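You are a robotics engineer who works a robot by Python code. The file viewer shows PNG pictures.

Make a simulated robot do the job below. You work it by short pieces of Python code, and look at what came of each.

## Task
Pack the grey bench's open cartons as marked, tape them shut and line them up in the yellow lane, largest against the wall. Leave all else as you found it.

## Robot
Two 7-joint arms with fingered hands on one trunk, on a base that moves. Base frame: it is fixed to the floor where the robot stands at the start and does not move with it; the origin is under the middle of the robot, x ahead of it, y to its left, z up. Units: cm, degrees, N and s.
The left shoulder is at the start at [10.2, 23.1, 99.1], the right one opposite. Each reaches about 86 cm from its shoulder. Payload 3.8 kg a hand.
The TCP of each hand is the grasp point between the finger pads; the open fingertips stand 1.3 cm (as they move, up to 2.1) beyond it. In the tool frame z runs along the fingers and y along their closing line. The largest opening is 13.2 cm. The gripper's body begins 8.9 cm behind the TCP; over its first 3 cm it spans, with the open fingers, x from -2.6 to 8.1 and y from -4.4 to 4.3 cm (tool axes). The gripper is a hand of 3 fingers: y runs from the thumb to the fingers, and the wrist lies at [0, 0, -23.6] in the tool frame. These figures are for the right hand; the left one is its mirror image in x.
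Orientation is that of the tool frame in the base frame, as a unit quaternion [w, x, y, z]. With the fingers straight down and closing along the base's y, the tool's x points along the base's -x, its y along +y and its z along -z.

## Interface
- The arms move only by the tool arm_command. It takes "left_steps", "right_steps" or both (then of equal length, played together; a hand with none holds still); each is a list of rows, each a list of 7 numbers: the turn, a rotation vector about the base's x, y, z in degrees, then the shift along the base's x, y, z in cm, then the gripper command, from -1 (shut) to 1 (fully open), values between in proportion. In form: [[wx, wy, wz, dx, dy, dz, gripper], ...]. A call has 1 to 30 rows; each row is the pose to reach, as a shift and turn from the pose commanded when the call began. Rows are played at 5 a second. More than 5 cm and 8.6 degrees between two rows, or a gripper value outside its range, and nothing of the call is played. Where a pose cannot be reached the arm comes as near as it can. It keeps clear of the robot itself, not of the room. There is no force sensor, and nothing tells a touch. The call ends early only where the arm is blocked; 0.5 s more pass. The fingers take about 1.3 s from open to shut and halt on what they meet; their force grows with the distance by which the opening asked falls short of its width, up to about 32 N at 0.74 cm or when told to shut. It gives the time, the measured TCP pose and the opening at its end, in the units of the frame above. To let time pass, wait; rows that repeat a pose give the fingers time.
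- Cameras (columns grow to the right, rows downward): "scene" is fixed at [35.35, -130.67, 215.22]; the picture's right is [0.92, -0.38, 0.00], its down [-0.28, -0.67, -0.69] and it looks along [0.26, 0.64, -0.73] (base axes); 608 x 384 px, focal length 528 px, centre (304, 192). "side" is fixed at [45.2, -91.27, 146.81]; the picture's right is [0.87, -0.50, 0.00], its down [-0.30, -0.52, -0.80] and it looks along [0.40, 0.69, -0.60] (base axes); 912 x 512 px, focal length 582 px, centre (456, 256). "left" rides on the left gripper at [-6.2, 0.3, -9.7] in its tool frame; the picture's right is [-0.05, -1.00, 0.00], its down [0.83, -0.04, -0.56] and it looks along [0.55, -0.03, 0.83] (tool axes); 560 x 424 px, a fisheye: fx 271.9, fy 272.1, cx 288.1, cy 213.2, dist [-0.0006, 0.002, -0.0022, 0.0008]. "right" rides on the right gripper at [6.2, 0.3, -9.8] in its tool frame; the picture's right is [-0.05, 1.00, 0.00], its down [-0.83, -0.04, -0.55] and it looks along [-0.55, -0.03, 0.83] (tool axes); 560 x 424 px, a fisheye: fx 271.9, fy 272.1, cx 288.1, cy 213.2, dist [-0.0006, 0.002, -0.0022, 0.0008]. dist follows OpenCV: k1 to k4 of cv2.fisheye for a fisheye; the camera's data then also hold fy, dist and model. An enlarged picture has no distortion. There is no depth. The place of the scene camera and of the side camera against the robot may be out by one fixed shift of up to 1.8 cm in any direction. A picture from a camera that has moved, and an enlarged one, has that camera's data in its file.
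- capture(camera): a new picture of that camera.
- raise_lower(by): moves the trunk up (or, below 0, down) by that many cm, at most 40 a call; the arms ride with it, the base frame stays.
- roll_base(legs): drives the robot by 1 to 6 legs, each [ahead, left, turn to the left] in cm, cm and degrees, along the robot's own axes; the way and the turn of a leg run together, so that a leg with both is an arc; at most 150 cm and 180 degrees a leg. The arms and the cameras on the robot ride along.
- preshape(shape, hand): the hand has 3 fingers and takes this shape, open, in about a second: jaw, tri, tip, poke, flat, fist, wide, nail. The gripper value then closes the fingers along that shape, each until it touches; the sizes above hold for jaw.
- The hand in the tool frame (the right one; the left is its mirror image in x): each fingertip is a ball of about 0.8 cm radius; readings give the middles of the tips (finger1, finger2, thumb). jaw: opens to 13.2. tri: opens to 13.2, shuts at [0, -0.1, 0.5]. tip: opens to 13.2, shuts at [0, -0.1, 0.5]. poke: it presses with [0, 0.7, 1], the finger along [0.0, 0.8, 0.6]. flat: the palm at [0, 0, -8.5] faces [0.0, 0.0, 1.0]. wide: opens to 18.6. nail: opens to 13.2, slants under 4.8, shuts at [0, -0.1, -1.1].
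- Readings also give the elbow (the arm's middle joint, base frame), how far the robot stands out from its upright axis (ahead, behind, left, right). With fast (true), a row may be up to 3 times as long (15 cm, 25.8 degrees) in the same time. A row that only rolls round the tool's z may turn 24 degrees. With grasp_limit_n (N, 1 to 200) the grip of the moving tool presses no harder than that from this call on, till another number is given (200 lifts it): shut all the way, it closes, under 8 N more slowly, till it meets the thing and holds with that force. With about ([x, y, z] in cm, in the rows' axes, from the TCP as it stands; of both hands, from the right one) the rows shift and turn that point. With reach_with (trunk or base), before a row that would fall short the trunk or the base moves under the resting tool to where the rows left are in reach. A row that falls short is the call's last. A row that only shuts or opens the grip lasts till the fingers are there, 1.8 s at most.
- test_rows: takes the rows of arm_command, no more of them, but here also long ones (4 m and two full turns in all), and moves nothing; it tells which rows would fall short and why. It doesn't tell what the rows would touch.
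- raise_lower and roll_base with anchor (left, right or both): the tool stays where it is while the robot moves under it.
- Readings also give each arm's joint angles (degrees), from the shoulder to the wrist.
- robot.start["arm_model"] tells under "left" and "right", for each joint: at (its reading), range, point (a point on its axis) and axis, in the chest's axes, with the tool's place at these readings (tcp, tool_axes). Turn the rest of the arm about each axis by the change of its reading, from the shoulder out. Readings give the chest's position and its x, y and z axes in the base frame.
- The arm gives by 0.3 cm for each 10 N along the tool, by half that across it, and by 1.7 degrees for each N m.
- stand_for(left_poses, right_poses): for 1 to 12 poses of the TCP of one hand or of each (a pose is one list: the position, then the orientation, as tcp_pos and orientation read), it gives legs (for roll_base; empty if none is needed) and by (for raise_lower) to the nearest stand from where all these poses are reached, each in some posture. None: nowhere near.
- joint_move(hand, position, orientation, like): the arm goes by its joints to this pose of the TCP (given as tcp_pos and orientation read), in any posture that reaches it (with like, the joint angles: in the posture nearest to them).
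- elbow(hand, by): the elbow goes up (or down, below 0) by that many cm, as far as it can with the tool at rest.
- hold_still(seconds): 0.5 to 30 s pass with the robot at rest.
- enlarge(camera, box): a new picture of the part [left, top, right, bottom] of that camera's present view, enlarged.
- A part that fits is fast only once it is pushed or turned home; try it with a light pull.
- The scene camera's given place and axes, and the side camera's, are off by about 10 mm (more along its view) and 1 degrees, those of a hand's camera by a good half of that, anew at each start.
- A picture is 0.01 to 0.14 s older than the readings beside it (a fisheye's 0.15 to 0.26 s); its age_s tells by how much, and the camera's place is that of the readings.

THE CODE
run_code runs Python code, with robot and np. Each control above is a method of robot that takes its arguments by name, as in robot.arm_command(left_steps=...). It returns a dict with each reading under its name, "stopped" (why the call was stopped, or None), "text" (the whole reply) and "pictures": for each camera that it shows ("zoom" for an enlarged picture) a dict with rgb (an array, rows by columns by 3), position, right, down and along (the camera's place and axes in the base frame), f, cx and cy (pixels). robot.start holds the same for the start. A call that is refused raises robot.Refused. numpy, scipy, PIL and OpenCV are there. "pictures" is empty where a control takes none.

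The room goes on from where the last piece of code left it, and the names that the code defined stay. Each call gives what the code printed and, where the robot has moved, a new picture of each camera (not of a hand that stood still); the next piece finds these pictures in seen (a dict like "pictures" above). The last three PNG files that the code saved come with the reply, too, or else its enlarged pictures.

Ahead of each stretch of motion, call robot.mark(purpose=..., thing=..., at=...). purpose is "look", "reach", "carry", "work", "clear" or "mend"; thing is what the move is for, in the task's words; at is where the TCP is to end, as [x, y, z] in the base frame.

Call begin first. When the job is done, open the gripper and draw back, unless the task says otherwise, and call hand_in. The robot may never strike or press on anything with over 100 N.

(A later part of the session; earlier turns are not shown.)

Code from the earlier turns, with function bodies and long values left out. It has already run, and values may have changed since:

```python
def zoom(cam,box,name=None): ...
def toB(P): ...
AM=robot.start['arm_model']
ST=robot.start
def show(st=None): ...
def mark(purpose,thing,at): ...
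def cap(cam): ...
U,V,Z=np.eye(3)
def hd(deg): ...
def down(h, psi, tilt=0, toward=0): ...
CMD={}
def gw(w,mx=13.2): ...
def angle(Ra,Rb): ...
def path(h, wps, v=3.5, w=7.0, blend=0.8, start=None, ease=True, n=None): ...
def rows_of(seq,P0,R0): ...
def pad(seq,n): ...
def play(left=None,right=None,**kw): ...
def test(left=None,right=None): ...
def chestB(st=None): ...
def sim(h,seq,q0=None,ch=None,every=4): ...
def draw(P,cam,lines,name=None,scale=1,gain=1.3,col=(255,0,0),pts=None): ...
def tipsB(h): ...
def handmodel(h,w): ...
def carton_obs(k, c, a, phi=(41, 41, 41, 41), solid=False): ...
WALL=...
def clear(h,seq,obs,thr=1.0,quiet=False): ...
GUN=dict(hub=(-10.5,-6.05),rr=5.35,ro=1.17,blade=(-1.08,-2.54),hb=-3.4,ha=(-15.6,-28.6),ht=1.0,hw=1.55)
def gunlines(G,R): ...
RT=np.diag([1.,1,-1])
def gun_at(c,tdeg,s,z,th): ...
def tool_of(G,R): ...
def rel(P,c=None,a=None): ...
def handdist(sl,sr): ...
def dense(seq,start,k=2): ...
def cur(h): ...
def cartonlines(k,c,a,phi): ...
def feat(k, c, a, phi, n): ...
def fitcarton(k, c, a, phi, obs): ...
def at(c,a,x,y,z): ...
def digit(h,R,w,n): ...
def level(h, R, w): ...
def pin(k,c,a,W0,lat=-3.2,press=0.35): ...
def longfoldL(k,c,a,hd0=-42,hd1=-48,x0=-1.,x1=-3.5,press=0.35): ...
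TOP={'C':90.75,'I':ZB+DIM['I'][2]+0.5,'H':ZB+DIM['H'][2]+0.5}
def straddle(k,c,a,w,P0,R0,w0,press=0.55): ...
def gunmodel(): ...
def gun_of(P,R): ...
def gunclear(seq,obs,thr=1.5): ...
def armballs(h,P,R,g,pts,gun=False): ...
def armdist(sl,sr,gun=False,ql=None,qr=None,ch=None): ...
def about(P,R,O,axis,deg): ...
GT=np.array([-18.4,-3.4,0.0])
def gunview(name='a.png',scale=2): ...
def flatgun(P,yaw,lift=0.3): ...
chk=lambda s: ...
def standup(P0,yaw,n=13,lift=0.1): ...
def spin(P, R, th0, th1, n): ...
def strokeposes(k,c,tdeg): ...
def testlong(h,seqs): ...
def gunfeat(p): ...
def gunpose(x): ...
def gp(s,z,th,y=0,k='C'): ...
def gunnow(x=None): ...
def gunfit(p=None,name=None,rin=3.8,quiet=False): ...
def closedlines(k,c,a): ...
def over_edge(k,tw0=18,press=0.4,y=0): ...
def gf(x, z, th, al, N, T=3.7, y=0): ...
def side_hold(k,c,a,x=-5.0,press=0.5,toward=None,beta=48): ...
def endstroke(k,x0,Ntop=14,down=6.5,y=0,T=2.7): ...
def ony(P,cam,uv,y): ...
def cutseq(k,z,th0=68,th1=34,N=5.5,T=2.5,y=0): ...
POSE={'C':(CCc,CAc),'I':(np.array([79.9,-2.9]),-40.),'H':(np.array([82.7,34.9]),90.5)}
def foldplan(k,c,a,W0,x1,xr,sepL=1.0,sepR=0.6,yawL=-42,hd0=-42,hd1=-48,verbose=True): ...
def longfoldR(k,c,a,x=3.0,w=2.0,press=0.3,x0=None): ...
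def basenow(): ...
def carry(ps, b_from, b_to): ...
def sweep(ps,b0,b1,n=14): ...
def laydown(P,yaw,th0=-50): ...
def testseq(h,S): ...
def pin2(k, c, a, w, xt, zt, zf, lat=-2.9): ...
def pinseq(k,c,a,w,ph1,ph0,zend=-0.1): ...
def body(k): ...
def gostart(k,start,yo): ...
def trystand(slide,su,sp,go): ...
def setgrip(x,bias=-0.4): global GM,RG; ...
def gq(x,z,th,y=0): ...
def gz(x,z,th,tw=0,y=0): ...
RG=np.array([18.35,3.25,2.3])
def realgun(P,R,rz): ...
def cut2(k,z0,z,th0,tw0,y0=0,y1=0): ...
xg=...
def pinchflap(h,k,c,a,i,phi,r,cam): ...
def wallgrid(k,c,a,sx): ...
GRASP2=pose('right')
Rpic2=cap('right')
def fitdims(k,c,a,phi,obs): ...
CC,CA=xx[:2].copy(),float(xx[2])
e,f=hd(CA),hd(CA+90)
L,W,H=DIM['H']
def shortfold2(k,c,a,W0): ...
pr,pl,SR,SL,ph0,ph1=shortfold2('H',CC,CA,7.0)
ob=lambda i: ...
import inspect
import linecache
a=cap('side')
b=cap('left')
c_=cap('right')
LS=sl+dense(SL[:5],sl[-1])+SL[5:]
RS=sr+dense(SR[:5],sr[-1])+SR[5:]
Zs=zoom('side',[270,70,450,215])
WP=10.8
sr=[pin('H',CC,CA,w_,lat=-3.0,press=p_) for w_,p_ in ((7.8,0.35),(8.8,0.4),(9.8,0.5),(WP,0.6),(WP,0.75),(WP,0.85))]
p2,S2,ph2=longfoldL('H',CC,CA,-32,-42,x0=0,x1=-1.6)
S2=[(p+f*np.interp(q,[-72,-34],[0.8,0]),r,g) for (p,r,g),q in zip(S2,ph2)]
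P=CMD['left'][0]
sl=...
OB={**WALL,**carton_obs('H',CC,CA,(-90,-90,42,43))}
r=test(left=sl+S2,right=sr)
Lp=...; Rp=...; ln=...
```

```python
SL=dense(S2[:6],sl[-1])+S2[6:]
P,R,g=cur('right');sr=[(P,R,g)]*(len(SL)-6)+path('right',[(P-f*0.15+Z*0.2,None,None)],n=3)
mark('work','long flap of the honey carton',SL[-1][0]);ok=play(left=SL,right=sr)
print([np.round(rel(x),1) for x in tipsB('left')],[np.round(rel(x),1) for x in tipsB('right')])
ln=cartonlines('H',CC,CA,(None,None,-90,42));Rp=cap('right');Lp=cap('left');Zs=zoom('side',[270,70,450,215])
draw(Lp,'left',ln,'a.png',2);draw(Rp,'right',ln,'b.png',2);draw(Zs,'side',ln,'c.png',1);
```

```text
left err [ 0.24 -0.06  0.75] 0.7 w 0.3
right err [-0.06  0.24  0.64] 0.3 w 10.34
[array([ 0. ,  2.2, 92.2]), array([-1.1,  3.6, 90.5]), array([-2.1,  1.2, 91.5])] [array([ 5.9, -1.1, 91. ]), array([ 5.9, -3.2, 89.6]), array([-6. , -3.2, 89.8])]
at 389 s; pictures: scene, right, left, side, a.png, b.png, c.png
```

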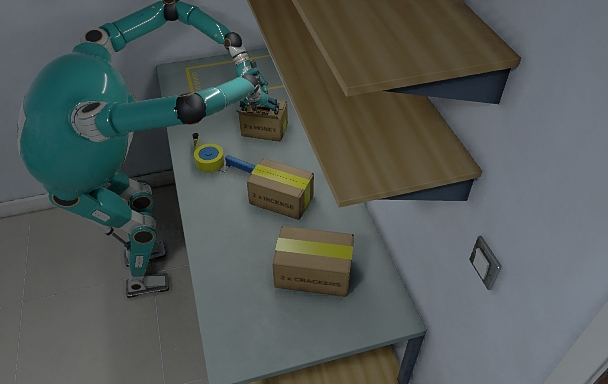

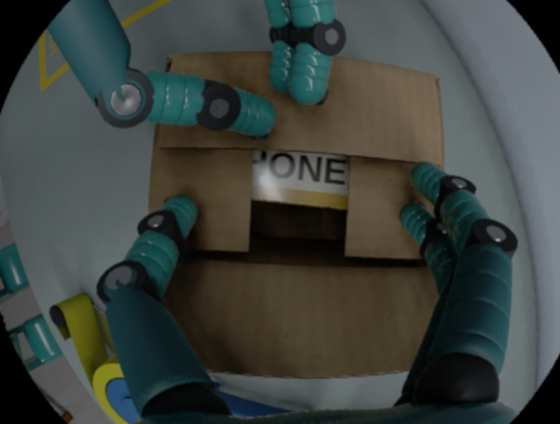

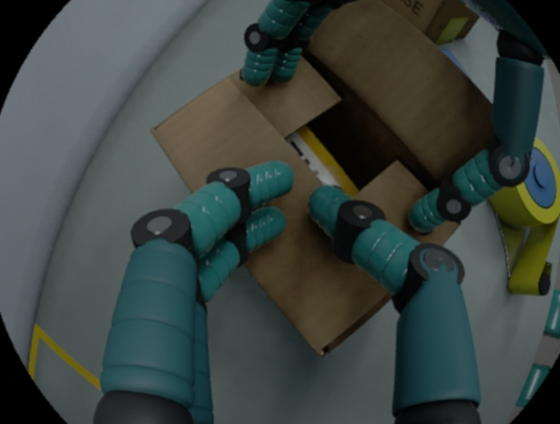

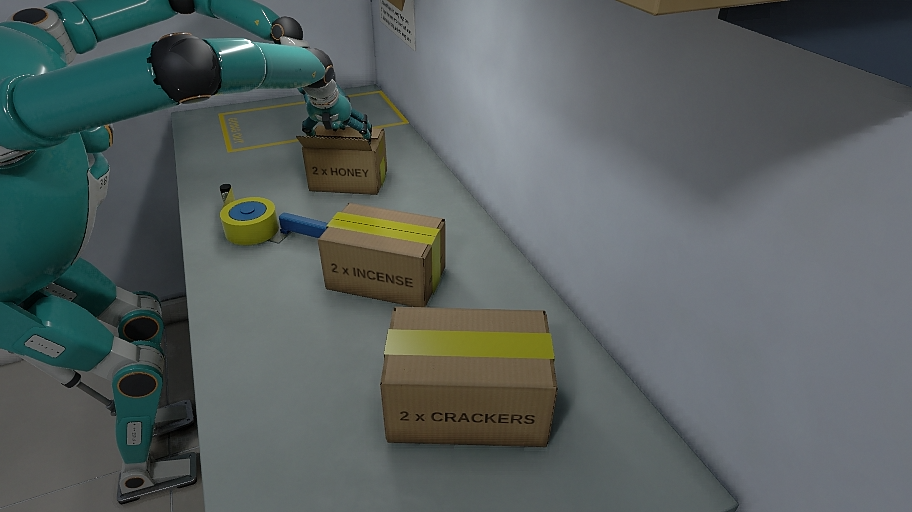

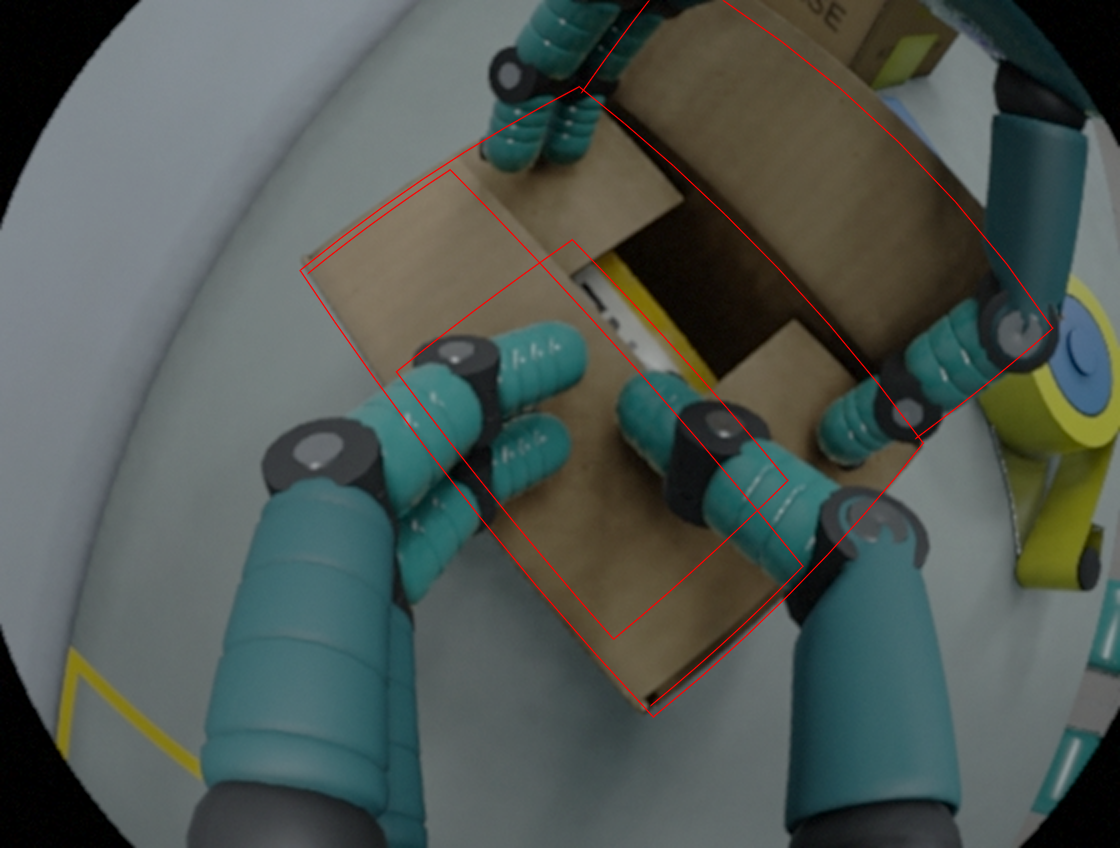

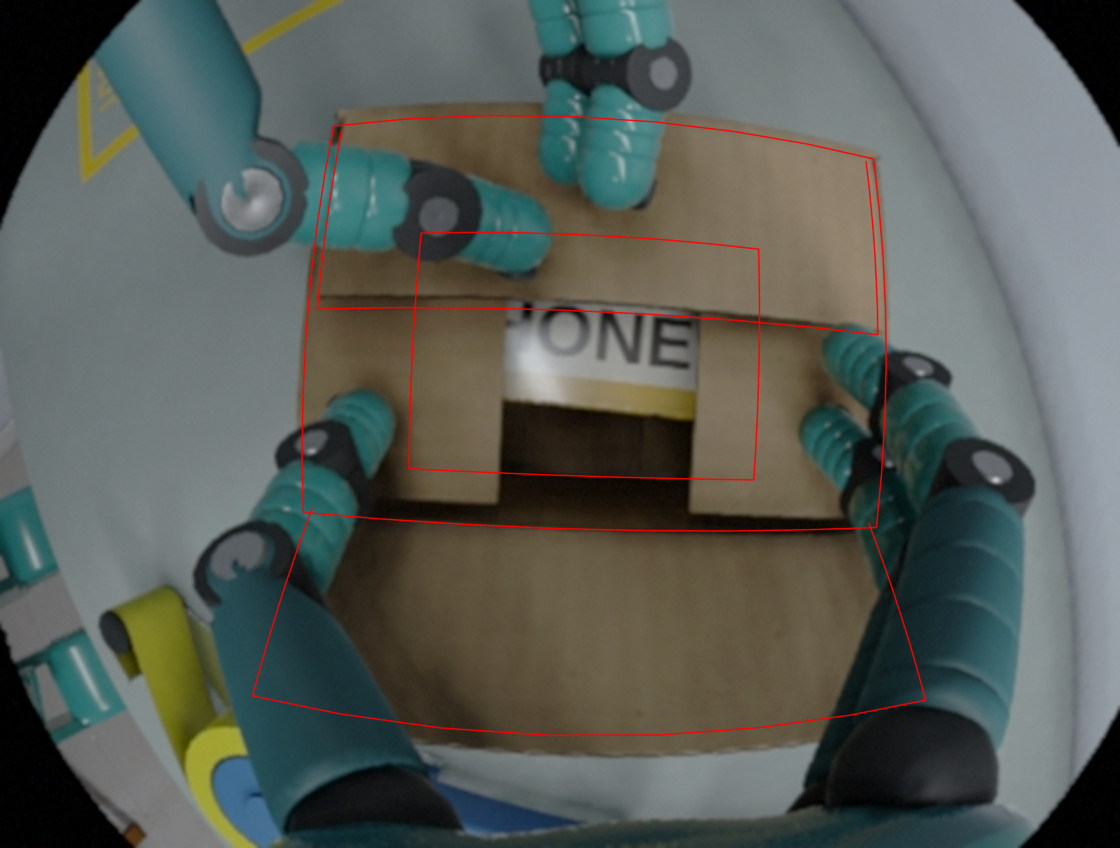

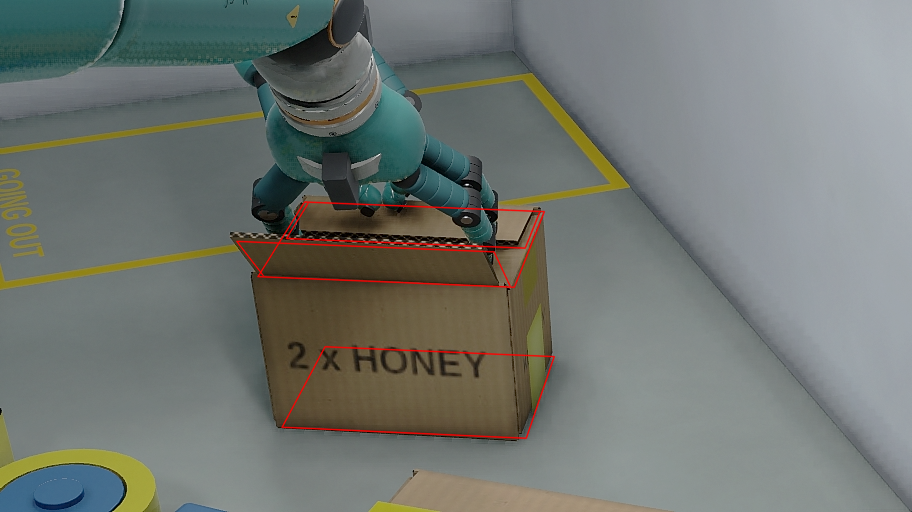

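```python
TOP['H']=zr=89.68
p3,S3,ph3=longfoldR('H',CC,CA,x=4.2,press=0.5,x0=0.8)
P=CMD['right'][0]
sr=path('right',[(P+Z*2.0-f*0.3,None,None),(P+Z*7.0-f*2.5+e*0.5,None,None),(at(CC,CA,1,-9.8,97.6),p3[1],gw(3)),(p3[0]+Z*4.0-f*0.8,None,gw(2)),p3],v=2.4,blend=0.5)
OB={**WALL,**carton_obs('H',CC,CA,(None,None,-90,42)),'Ibody':body('I')}
clear('right',sr[1:],OB,2);clear('right',S3,lambda i:carton_obs('H',CC,CA,(None,None,-90,ph3[i])),2)
SR=sr+dense(S3[:4],sr[-1])+S3[4:]
print(handdist([cur('left')]*len(SR),SR))
if testseq('right',SR):
    mark('work','long flap of the honey carton',SR[-1][0]);ok=play(right=SR)
    print([np.round(rel(x),1) for x in tipsB('left')],[np.round(rel(x),1) for x in tipsB('right')])
    ln=closedlines('H',CC,CA);Rp=cap('right');Lp=cap('left');Zs=zoom('side',[270,70,450,215])
    draw(Lp,'left',ln,'a.png',2);draw(Rp,'right',ln,'b.png',2);draw(Zs,'side',ln,'c.png',1)
```

```text
right clearance {'Hflap3': (1.22, 9, 'f1tip')}
right clearance {'Hwall0': (0.87, 12, 'f2dist'), 'Hflap2': (1.7, 12, 'thtip'), 'Hwall3': (1.54, 12, 'f2dip'), 'Hflap3': (-0.04, 12, 'f2tip')}
(3.11, 0, 'thdip', 'thtip')
    every row is in reach
right err [-0.27  0.18  0.55] 0.2 w 2.06
[array([-0.2,  2.1, 92.1]), array([-1.6,  3.2, 90.4]), array([-2.3,  1.2, 91.3])] [array([ 5.7, -1. , 92. ]), array([ 5.9, -2.7, 90.4]), array([ 1.9, -2.1, 91.4])]
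at 396 s; pictures: scene, right, side, a.png, b.png, c.png
```

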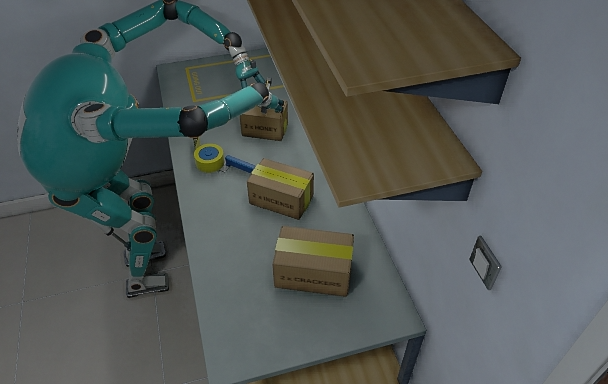

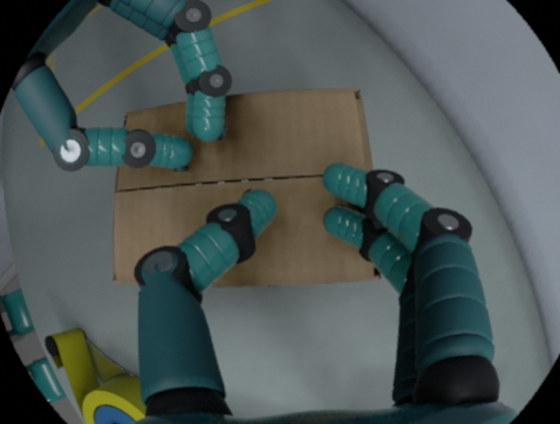

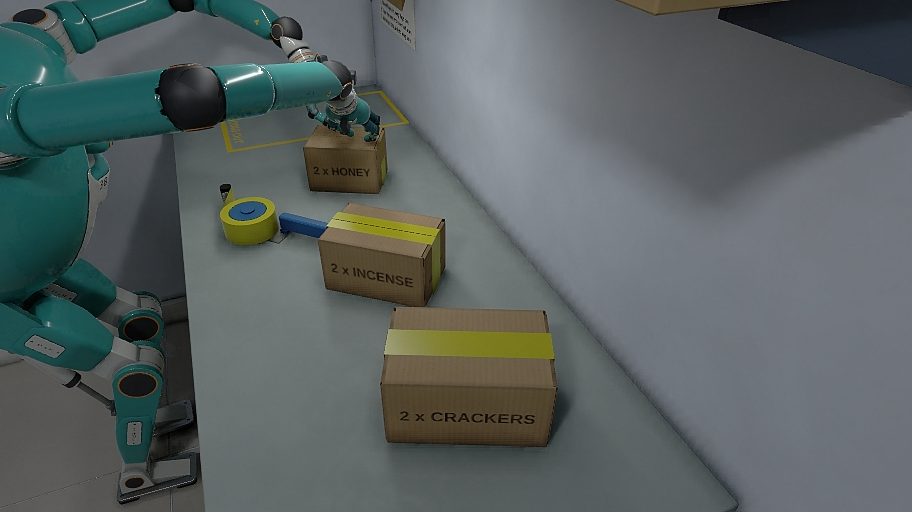

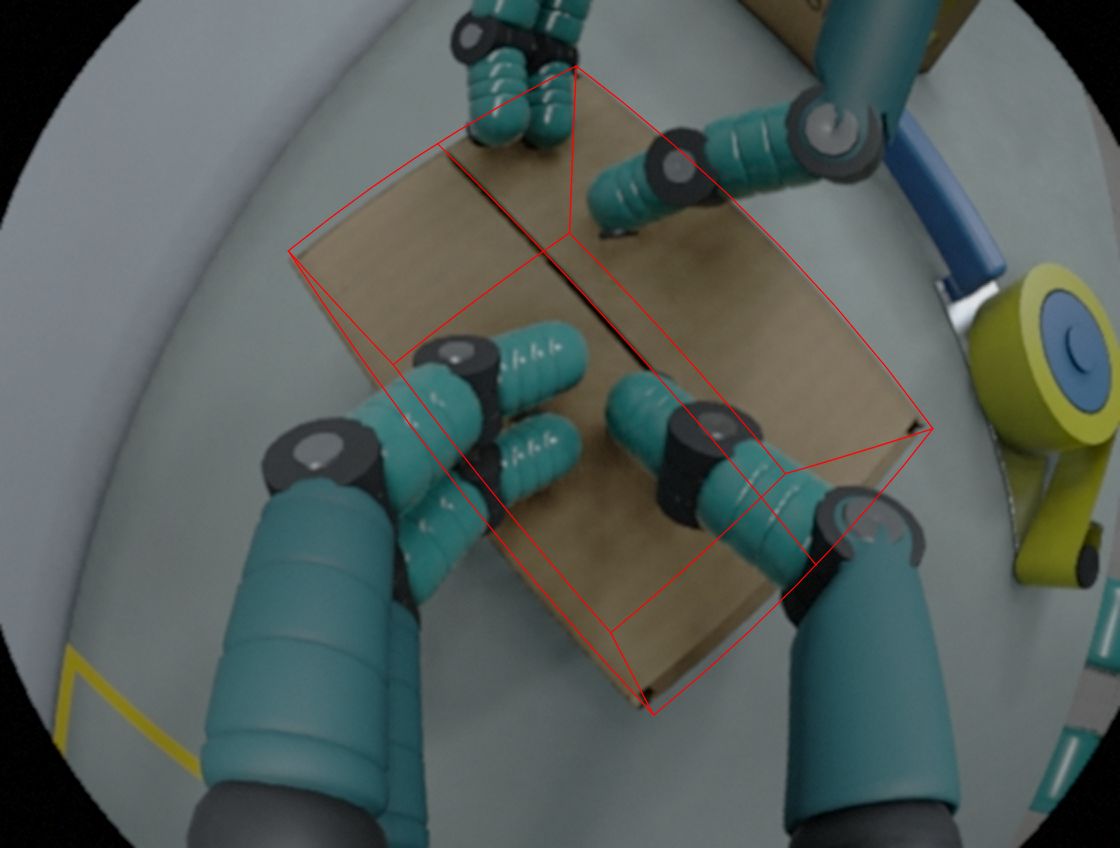

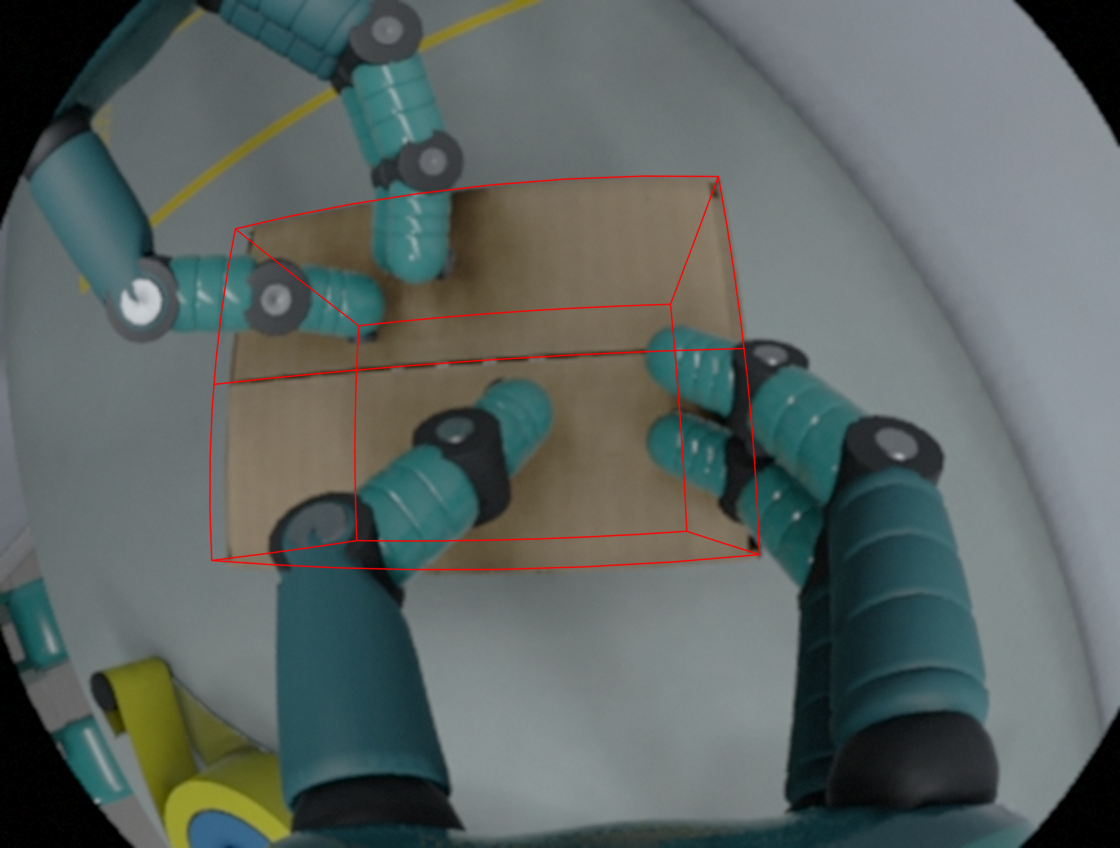

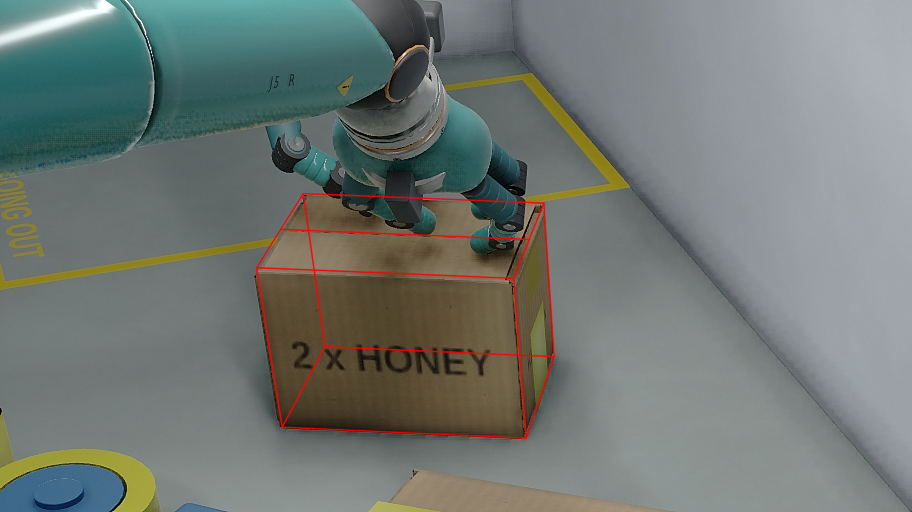

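```python
TOP['H']=zr=89.65;POSE['H']=(CC,CA)
Pl,Rl,gl=cur('left')
st=straddle('H',CC,CA,5.3,Pl-f*0.0+e*0.5,Rl,0.3,press=0.6)
print([np.round(rel(st[-1][0]+digit('left',st[-1][1],5.3,n)),1) for n in('f1tip','f2tip','thtip')],handdist(st,[cur('right')]*len(st)))
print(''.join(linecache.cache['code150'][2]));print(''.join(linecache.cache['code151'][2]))
print(GRASP2,xg,GT,RT)
xg1=np.array([0,0,2.0,0.3,-0.12,0.2]);Gt,Rt=gunpose(xg1);Gg,Rgg=GRASP2[0]+GRASP2[1]@Gt,GRASP2[1]@Rt
print(Gg,np.degrees(np.arctan2(Rgg[1,0],Rgg[0,0])))
Zg=zoom('side',[200,165,360,265])
draw(Zg,'side',gunlines(Gg,Rgg),'a.png',1.3);draw(Lp,'left',gunlines(Gg,Rgg),'b.png',2);draw(Rpic2,'right',gunlines(Gg,Rgg),'c.png',2);
```

```text
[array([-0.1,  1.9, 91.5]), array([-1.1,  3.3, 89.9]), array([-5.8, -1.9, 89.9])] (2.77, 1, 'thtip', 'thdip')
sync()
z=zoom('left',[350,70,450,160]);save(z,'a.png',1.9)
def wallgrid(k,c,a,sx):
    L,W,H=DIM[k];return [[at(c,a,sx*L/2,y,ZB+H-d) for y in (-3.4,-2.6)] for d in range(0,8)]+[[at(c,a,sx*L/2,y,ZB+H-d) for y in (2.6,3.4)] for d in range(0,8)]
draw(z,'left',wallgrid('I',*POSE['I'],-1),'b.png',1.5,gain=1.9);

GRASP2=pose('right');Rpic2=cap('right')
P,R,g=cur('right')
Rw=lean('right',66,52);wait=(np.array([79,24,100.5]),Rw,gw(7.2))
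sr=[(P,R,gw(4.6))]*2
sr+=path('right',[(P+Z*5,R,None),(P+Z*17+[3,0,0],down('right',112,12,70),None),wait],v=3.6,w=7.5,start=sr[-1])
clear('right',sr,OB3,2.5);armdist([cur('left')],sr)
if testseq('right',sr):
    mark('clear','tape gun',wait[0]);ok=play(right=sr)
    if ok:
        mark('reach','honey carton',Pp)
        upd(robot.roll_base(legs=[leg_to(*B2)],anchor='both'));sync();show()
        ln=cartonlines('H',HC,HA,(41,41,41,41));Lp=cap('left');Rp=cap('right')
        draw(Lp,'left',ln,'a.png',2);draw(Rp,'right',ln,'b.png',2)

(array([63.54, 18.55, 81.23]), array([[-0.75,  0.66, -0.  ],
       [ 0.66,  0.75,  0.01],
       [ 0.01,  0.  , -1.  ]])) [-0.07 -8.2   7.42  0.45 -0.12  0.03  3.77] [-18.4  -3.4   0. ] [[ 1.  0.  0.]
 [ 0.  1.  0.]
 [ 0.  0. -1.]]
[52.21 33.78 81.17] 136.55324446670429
at 396 s; pictures: a.png, b.png, c.png
```

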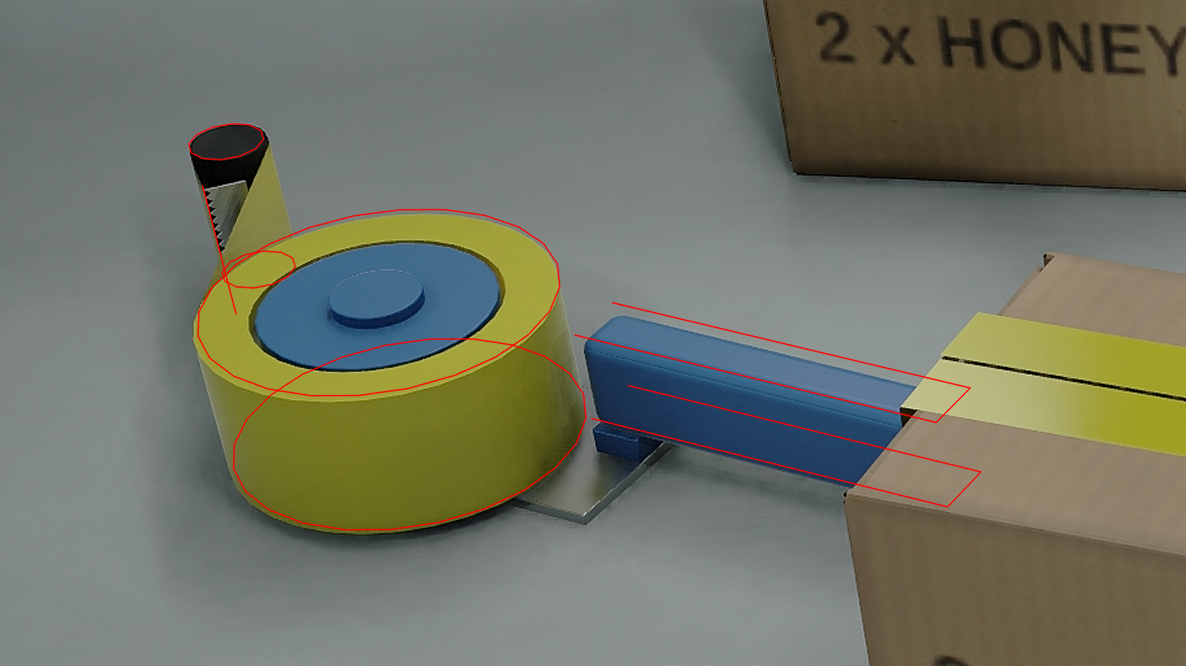

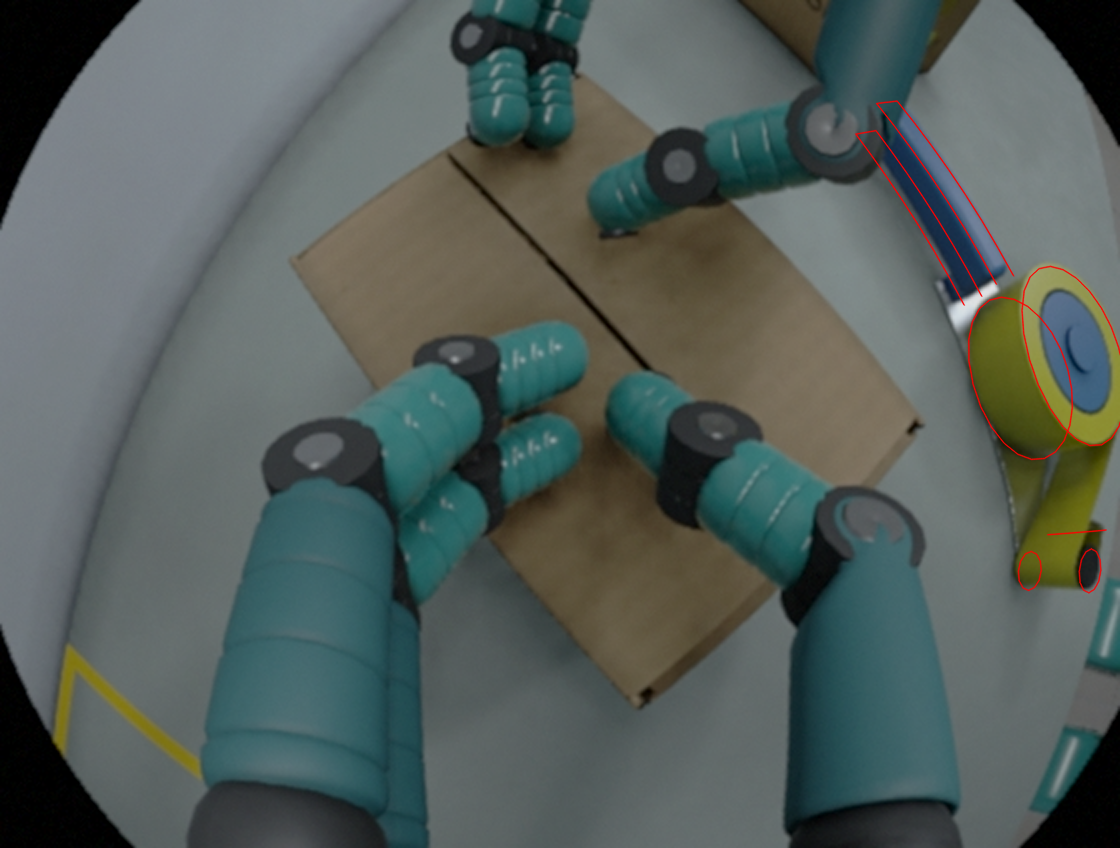

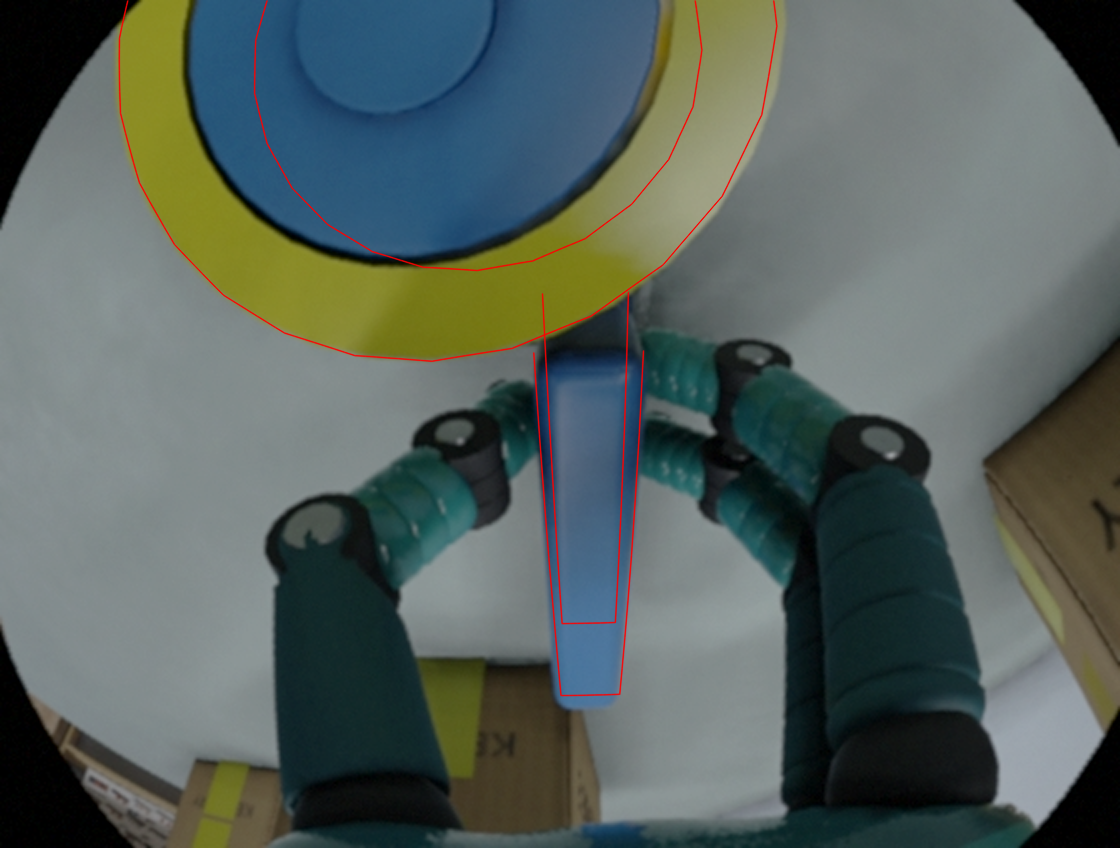

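```python
YG=136.5;Gg2=Gg-hd(YG)*0.2;Gg2[2]=81.0
Pg1,Rg1=tool_of(Gg2,np.c_[hd(YG),hd(YG-90),Z]);Pg1=Pg1+hd(YG-90)*0.12;print(Pg1)
OB2={**WALL,'Cbody':body('C'),'Ibody':body('I'),'Hbody':body('H')}
P=CMD['right'][0]
tog=path('right',[(P+Z*2.5-f*1.2,None,None),(at(CC,CA,1.0,-13,96),down('right',92,20,55),gw(4.4)),(Pg1+Z*9+hd(YG)*-1.0,Rg1,None),(Pg1+Z*3,None,None),(Pg1,None,None)],v=2.8,w=7.5,blend=0.5)
clear('right',tog[1:],OB2,2.5)
su=standup(Pg1,YG);sp=spin(su[-1][0],su[-1][1],-90,-55,5)
GM0,RG0=GM.copy(),RG.copy();GM=RT.T.copy();RG=np.array([18.2,3.3,0.4]);xw=L/2+1.37
go=gostart('H',sp[-1],-11.5)
gunclear(su+sp+go,OB2,2.5);clear('right',su+sp+go,OB2,2.5)
ql,qr=armdist([st[-1]],tog+su+sp+go,True)
oe=over_edge('H',press=0.3);top,cor,wall=endstroke('H',5.5,Ntop=12,down=6.0);cs=cut2('H',zr-6,zr-6,68,-10)
hp=side_hold('H',CC,CA,x=-1.5,press=0.7)
S=[tog[4],tog[8],tog[-1],su[3],su[7],su[-1],sp[-1],go[3],go[7],go[12],go[-1],gz(xw,zr-5.8,0,18),oe[0],oe[-1],top[0],top[5],top[-1]]+cor[1::2]+[cor[-1],wall[-1]]+cs[1::2]
r=robot.test_rows(right_steps=rows_of(S,*CMD['right']),left_steps=rows_of([st[-1]]*14+[hp]*(len(S)-14),*CMD['left']));print(len(S),r['text'][:500])
armdist([st[-1]],[gz(xw,zr-5.8,0,18)]+oe+[gz(5,zr+1,0)],True,ql,qr);armdist([hp],top+cor+wall+cs,True,ql,qr);
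sim('right',tog+su+sp+go+oe+top+cor+wall+cs,every=6);
```

```text
[63.45 18.6  81.  ]
right clearance {'bench': (1.56, 16, 'f1tip'), 'Hbody': (2.12, 0, 'f2tip')}
gun {'bench': (-0.01, 0, 26), 'Hbody': (1.84, 29, 0)}
right clearance {'bench': (2.15, 0, 'thtip')}
arms (-1.33, 6, 'cam', 'gun')
29 right hand would fall short: row 10, 12, 13, 15, 16, 18, 19, 20, 21, 22, 23, 24, 25, 26, 27, 28, 29 (row 10: the arm is stretched; short by 4.5 cm and 98.0 degrees; another posture of the arm reaches the last pose; with reach_with the robot looks for a place from which the rows are in reach)
left fingertips at the last pose, as now bent (base frame): [[84.6, 29.9, 91.6], [84.9, 31.5, 89.8], [82.7, 31.1, 90.8]]
right fingertips at the last pose, as now bent (base frame): [[68.9, 36.5, 98.7], [67.
arms (2.19, 1, 'f1tip', 'gun')
arms (0.23, 29, 'thtip', 'gun')
0 [82.6 31.6 91.9] [119  60 -97  79 129 -39  54] err 0.0 0.0 elb [ 52.   0. 116.] reach 51.7
6 [75.1 23.9 95.8] [ 133   68 -103   91  117  -60   42] err 0.0 0.0 elb [ 48.  -2. 122.] reach 47.5
12 [65.5 18.6 90.7] [ 132   73 -105  107  109  -72   13] err 0.0 0.0 elb [ 46.  -4. 122.] reach 41.8
18 [63.3 18.5 81.6] [ 123   75 -110  116   94  -57   17] err 0.0 0.0 elb [ 46.  -6. 118.] reach 37.9
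24 [61.7 16.8 85.9] [ 110  104 -110  135   58  -13   28] err 0.0 0.0 elb [ 32. -15. 117.] reach 29.4
30 [59.5 14.4 86.2] [  0  45  10 121 -51  32  97] err 0.0 0.0 elb [14. -8. 86.] reach 35.7
36 [58.2 16.8 90.8] [  0  44  14 131 -65  31  78] err 0.0 0.0 elb [14. -8. 86.] reach 31.4
42 [ 72.5  23.1 100.1] [ 42  48   2 107 -69  45  57] err 0.0 0.0 elb [36. -7. 87.] reach 41.6
48 [ 90.4  24.8 102.7] [ 78  37  -4  54 -68  62  18] err 0.0 0.0 elb [51.  4. 96.] reach 57.9
54 [ 90.5  30.1 108.5] [ 83  37  -9  60 -72  56  42] err 0.0 0.0 elb [52.  5. 98.] reach 56.7
60 [83.  32.1 93.3] [  88   39  -24   65  -95   82 -104] err 0.0 0.0 elb [ 53.   5. 100.] reach 55.4
66 [83.3 32.4 97.4] [ 93  35 -18  47 -83  89 -81] err 0.0 0.0 elb [ 54.   8. 102.] reach 59.3
72 [ 83.7  32.6 101.5] [ 90  35 -11  47 -74  85 -46] err 0.0 0.0 elb [ 54.   7. 100.] reach 59.3
78 [ 84.1  32.9 105.6] [ 80  35  -7  65 -71  68  -1] err 0.0 0.0 elb [51.  5. 96.] reach 55.5
84 [ 83.1  33.8 109. ] [ 73  40 -12  86 -80  46  49] err 0.0 0.0 elb [49.  2. 94.] reach 49.3
90 [ 74.9  38.  109. ] [ 67  44 -16 108 -96  38  72] err 0.0 0.0 elb [47. -1. 93.] reach 41.2
96 [ 66.9  42.  107.6] [  63   45  -22  125 -121   36   67] err 0.0 0.0 elb [45. -1. 91.] reach 33.7
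102 [ 59.4  45.8 101.8] [  57   42  -34  137 -149   36   51] err 0.0 0.0 elb [42. -1. 87.] reach 28.3
108 [57.6 46.7 95.7] [  50   41  -42  135 -161   28   41] err 0.0 0.0 elb [39. -1. 85.] reach 29.2
114 [60.4 45.3 97.4] [  52   43  -37  132 -150   27   50] err 0.0 0.0 elb [40. -2. 86.] reach 30.5
119 [ 64.5  43.2 100.8] [  57   47  -32  128 -134   26   58] err 0.0 0.0 elb [42. -3. 90.] reach 32.6
at 396 s; pictures: scene, side
```

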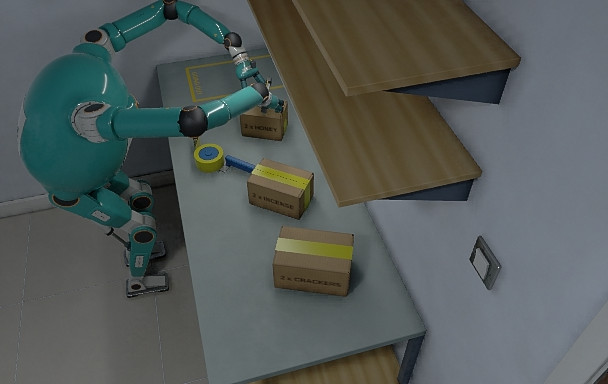

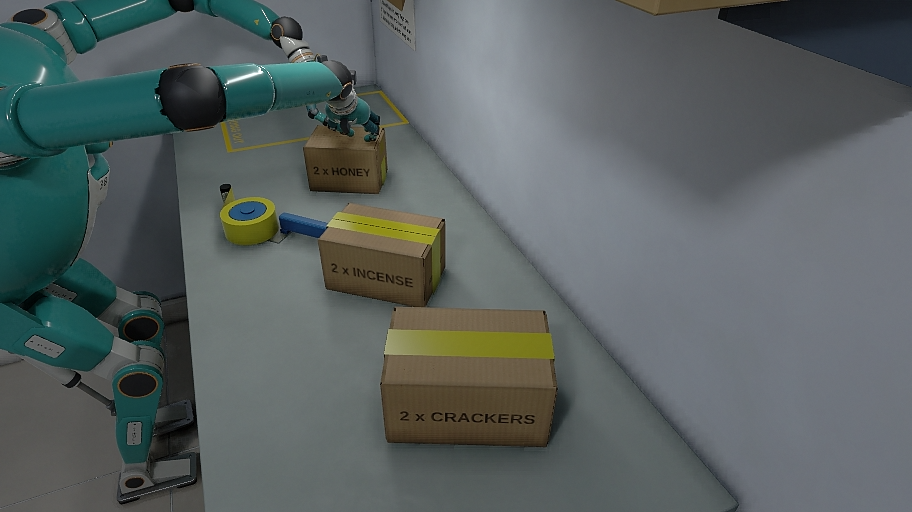

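```python
def trystand2(PKx,YKx,slide=True,yo=-11.5):
    F=(*flatgun(PKx,YKx,0.15),-1);su=standup(F[0],YKx);sp=spin(su[-1][0],su[-1][1],-90,-55,5);go=gostart('H',sp[-1],yo)
    S=[tog[8],tog[-1],F]+su[1::2]+[su[-1],sp[2],sp[-1]]+go[2::3]+[gz(xw,zr-5.8,0,18),oe[-1],top[-1],cor[4],cor[8],cor[-1],wall[-1],cs[-1]]
    n=len(S)-6
    r=robot.test_rows(right_steps=rows_of(S,*CMD['right']),left_steps=rows_of([st[-1]]*n+[hp]*(len(S)-n),*CMD['left']));print(PKx,YKx,len(S),r['text'].split('\n')[0][:170])
for PKx,YKx in (((63.45,18.6),136.5),((63.45,18.6),142),((63.5,21),136.5),((62,20),140),((62,21),146),((65,21),138),((60,20),136),((66,19),134),((63.45,18.6),128)):
    trystand2(PKx,YKx)
print(AM['right']['range'])
```

```text
(63.45, 18.6) 136.5 25 right hand would fall short: row 16, 17, 18, 20, 21, 22, 23, 24, 25 (row 16: joint 5, 7 at its end (1 is at the shoulder); short by 0.2 cm and 7.0 degrees; another postur
(63.45, 18.6) 142 25 right hand would fall short: row 16, 18, 20, 21, 22, 23, 24, 25 (row 16: the arm is stretched; short by 3.0 cm and 99.0 degrees; another posture of the arm reaches the la
(63.5, 21) 136.5 25 right hand would fall short: row 16, 17, 18, 20, 21, 22, 23, 24, 25 (row 16: joint 5, 7 at its end (1 is at the shoulder); short by 0.2 cm and 7.0 degrees; another postur
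(62, 20) 140 25 right hand would fall short: row 16, 18, 20, 21, 22, 23, 24, 25 (row 16: the arm is stretched; short by 2.9 cm and 92.0 degrees; another posture of the arm reaches the la
(62, 21) 146 25 right hand would fall short: row 16, 18, 20, 21, 22, 23, 24, 25 (row 16: the arm is stretched; short by 3.0 cm and 101.0 degrees; another posture of the arm reaches the l
(65, 21) 138 25 right hand would fall short: row 16, 17, 18, 19, 20, 21 (row 16: the arm is stretched; short by 2.8 cm and 90.0 degrees; another posture of the arm reaches the last pose;
(60, 20) 136 25 right hand would fall short: row 16, 17, 18, 20, 21, 22, 23, 24, 25 (row 16: joint 5, 7 at its end (1 is at the shoulder); short by 0.2 cm and 7.0 degrees; another postur
(66, 19) 134 25 right hand would fall short: row 16, 17, 18, 20, 21, 22, 23, 24, 25 (row 16: joint 5, 7 at its end (1 is at the shoulder); short by 0.2 cm and 7.0 degrees; another postur
(63.45, 18.6) 128 25 right hand would fall short: row 16, 17, 18, 20, 21, 22, 23, 24, 25 (row 16: joint 5, 7 at its end (1 is at the shoulder); short by 0.2 cm and 7.0 degrees; another postur
[[-66.0, 170.0], [-23.0, 147.0], [-147.0, 147.0], [2.0, 144.0], [-164.0, 164.0], [-115.0, 115.0], [-172.0, 172.0]]
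at 396 s; pictures: scene, side
```

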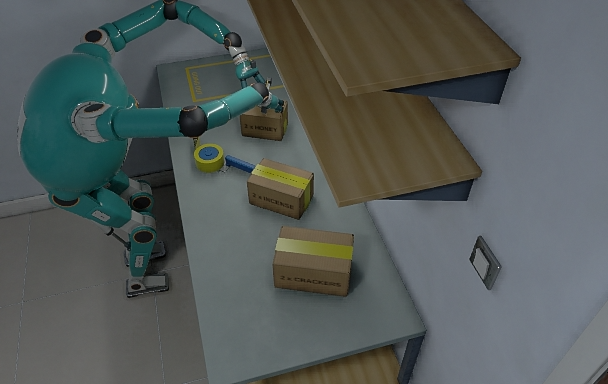

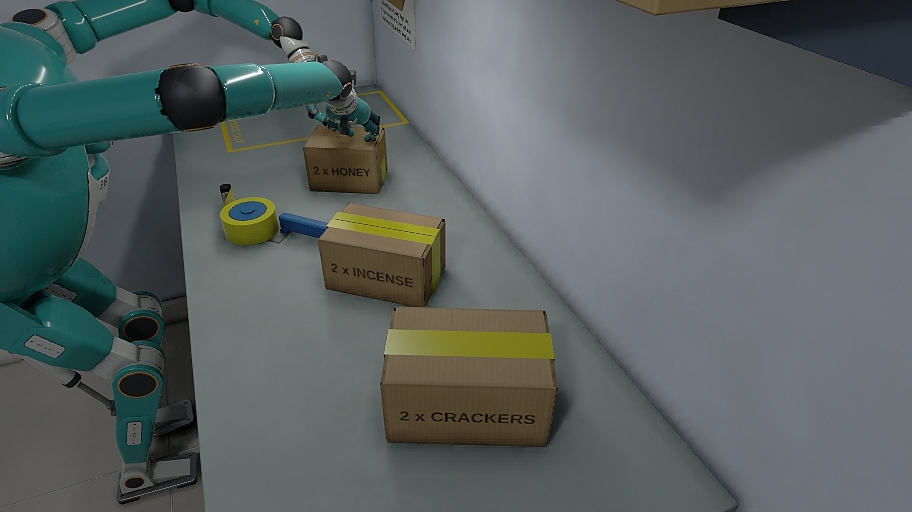

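```python
S=[tog[4],tog[8],tog[12],tog[-1]]+su+sp
r=robot.test_rows(right_steps=rows_of(S,*CMD['right']));print(r['text']);print([k for k in r.keys()])
print(ST['right_joint angles'],toB(ST['right_elbow']))
print(chestB(),ST['trunk travel left (down, up)'])
```

```text
every row is in reach
right fingertips at the last pose, as now bent (base frame): [[57.9, 11.9, 91.2], [59.1, 10.5, 92.7], [59.8, 9.4, 88.8]]
['stopped', 'text', 'every row is in reach', 'right fingertips at the last pose, as now bent (base frame)', 'pictures']
[118.7, 59.2, -97.2, 78.9, 129.0, -38.0, 54.9] [ 51.76   0.52 115.55]
(array([ 19.16,  39.1 , 108.77]), array([[ 0.9 ,  0.  ,  0.43],
       [-0.  ,  1.  , -0.  ],
       [-0.43, -0.  ,  0.9 ]])) [-38.7, 9.4]
at 396 s; pictures: scene, side
```

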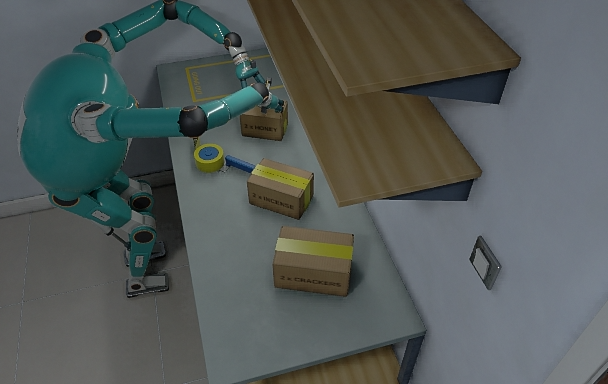

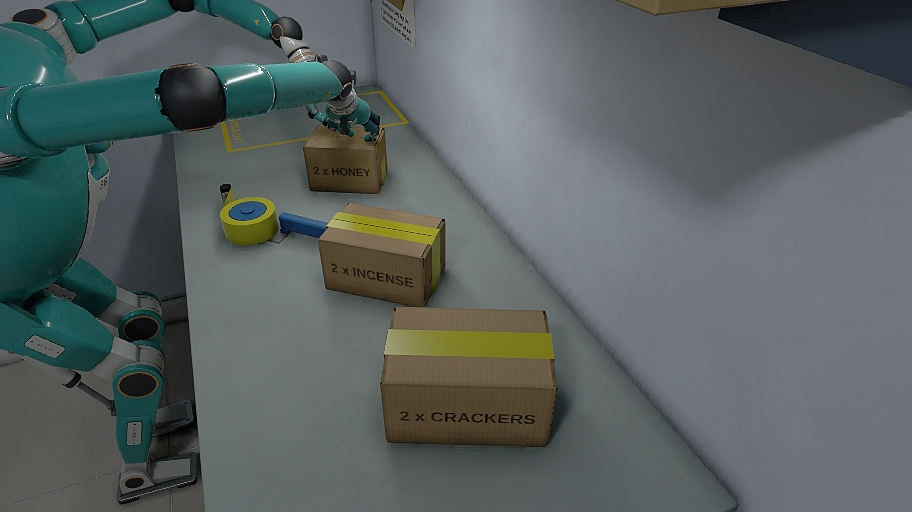

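```python
mark('work','long flaps of the honey carton',st[-1][0]);ok=play(left=st)
tl=[rel(x) for x in tipsB('left')];print([np.round(x,1) for x in tl])
if ok and tl[2][1]<-1.0 and tl[2][2]<90.8:
    mark('reach','tape gun',Pg1);ok=play(right=tog+[(Pg1,Rg1,-1)]*2,grasp_limit_n=200);show()
    gunview('a.png');Zs=zoom('side',[270,70,450,215]);draw(Zs,'side',closedlines('H',CC,CA),'b.png',1.3)
    def trystand2(PKx,YKx,yo=-11.5):
        F=(*flatgun(PKx,YKx,0.15),-1);su=standup(F[0],YKx);sp=spin(su[-1][0],su[-1][1],-90,-55,5);go=gostart('H',sp[-1],yo)
        S=[F]+su[1::2]+[su[-1],sp[2],sp[-1]]+go[2::3]+[gz(xw,zr-5.8,0,18),oe[-1],top[-1],cor[4],cor[8],cor[-1],wall[-1],cs[-1]]
        n=len(S)-6
        r=robot.test_rows(right_steps=rows_of(S,*CMD['right']),left_steps=rows_of([st[-1]]*n+[hp]*(len(S)-n),*CMD['left']));print(PKx,YKx,len(S),r['text'].split('\n')[0][:170])
    for PKx,YKx in (((63.45,18.6),136.5),((63.45,18.6),142),((63.5,21),136.5),((62,20),140),((65,21),138),((60,20),136),((66,19),134),((63.45,18.6),128)):
        trystand2(PKx,YKx)
```

```text
left err [0.08 0.05 0.63] 0.7 w 5.4
[array([-0.1,  1.8, 92.1]), array([-0.7,  3.6, 90.5]), array([-5.7, -1.9, 90.5])]
right err [ 0.02  0.14 -0.04] 0.2 w 1.91
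left P [77.34 37.94 91.3 ] x [-0.09  0.71 -0.7 ] z [ 0.26 -0.66 -0.7 ] w 5.27 q [118.0, 56.8, -93.5, 90.3, -63.0, 31.7, -121.7] elb [ 53.03  76.23 115.14]
right P [63.47 18.74 80.96] x [-0.73  0.69  0.  ] z [ 0.  0. -1.] w 1.91 q [124.6, 69.2, -110.4, 111.1, 98.8, -62.1, 15.7] elb [ 48.62  -3.67 117.99]
base [15.54 39.13] -0.25 chest [ 19.22  39.18 108.65] [0.8966, -0.1026, -0.4308] trunk [-38.7, 9.4] t 404.9 out [67.3, 28.0, 44.8, 50.2]
(63.45, 18.6) 136.5 23 every row is in reach
(63.45, 18.6) 142 23 right hand would fall short: row 21, 23 (row 21: the arm would meet the robot's body; short by 5.2 cm and 264.0 degrees; another posture of the arm reaches the last pose;
(63.5, 21) 136.5 23 every row is in reach
(62, 20) 140 23 every row is in reach
(65, 21) 138 23 every row is in reach
(60, 20) 136 23 every row is in reach
(66, 19) 134 23 every row is in reach
(63.45, 18.6) 128 23 every row is in reach
at 405 s; pictures: scene, right, left, side, a.png, b.png
```

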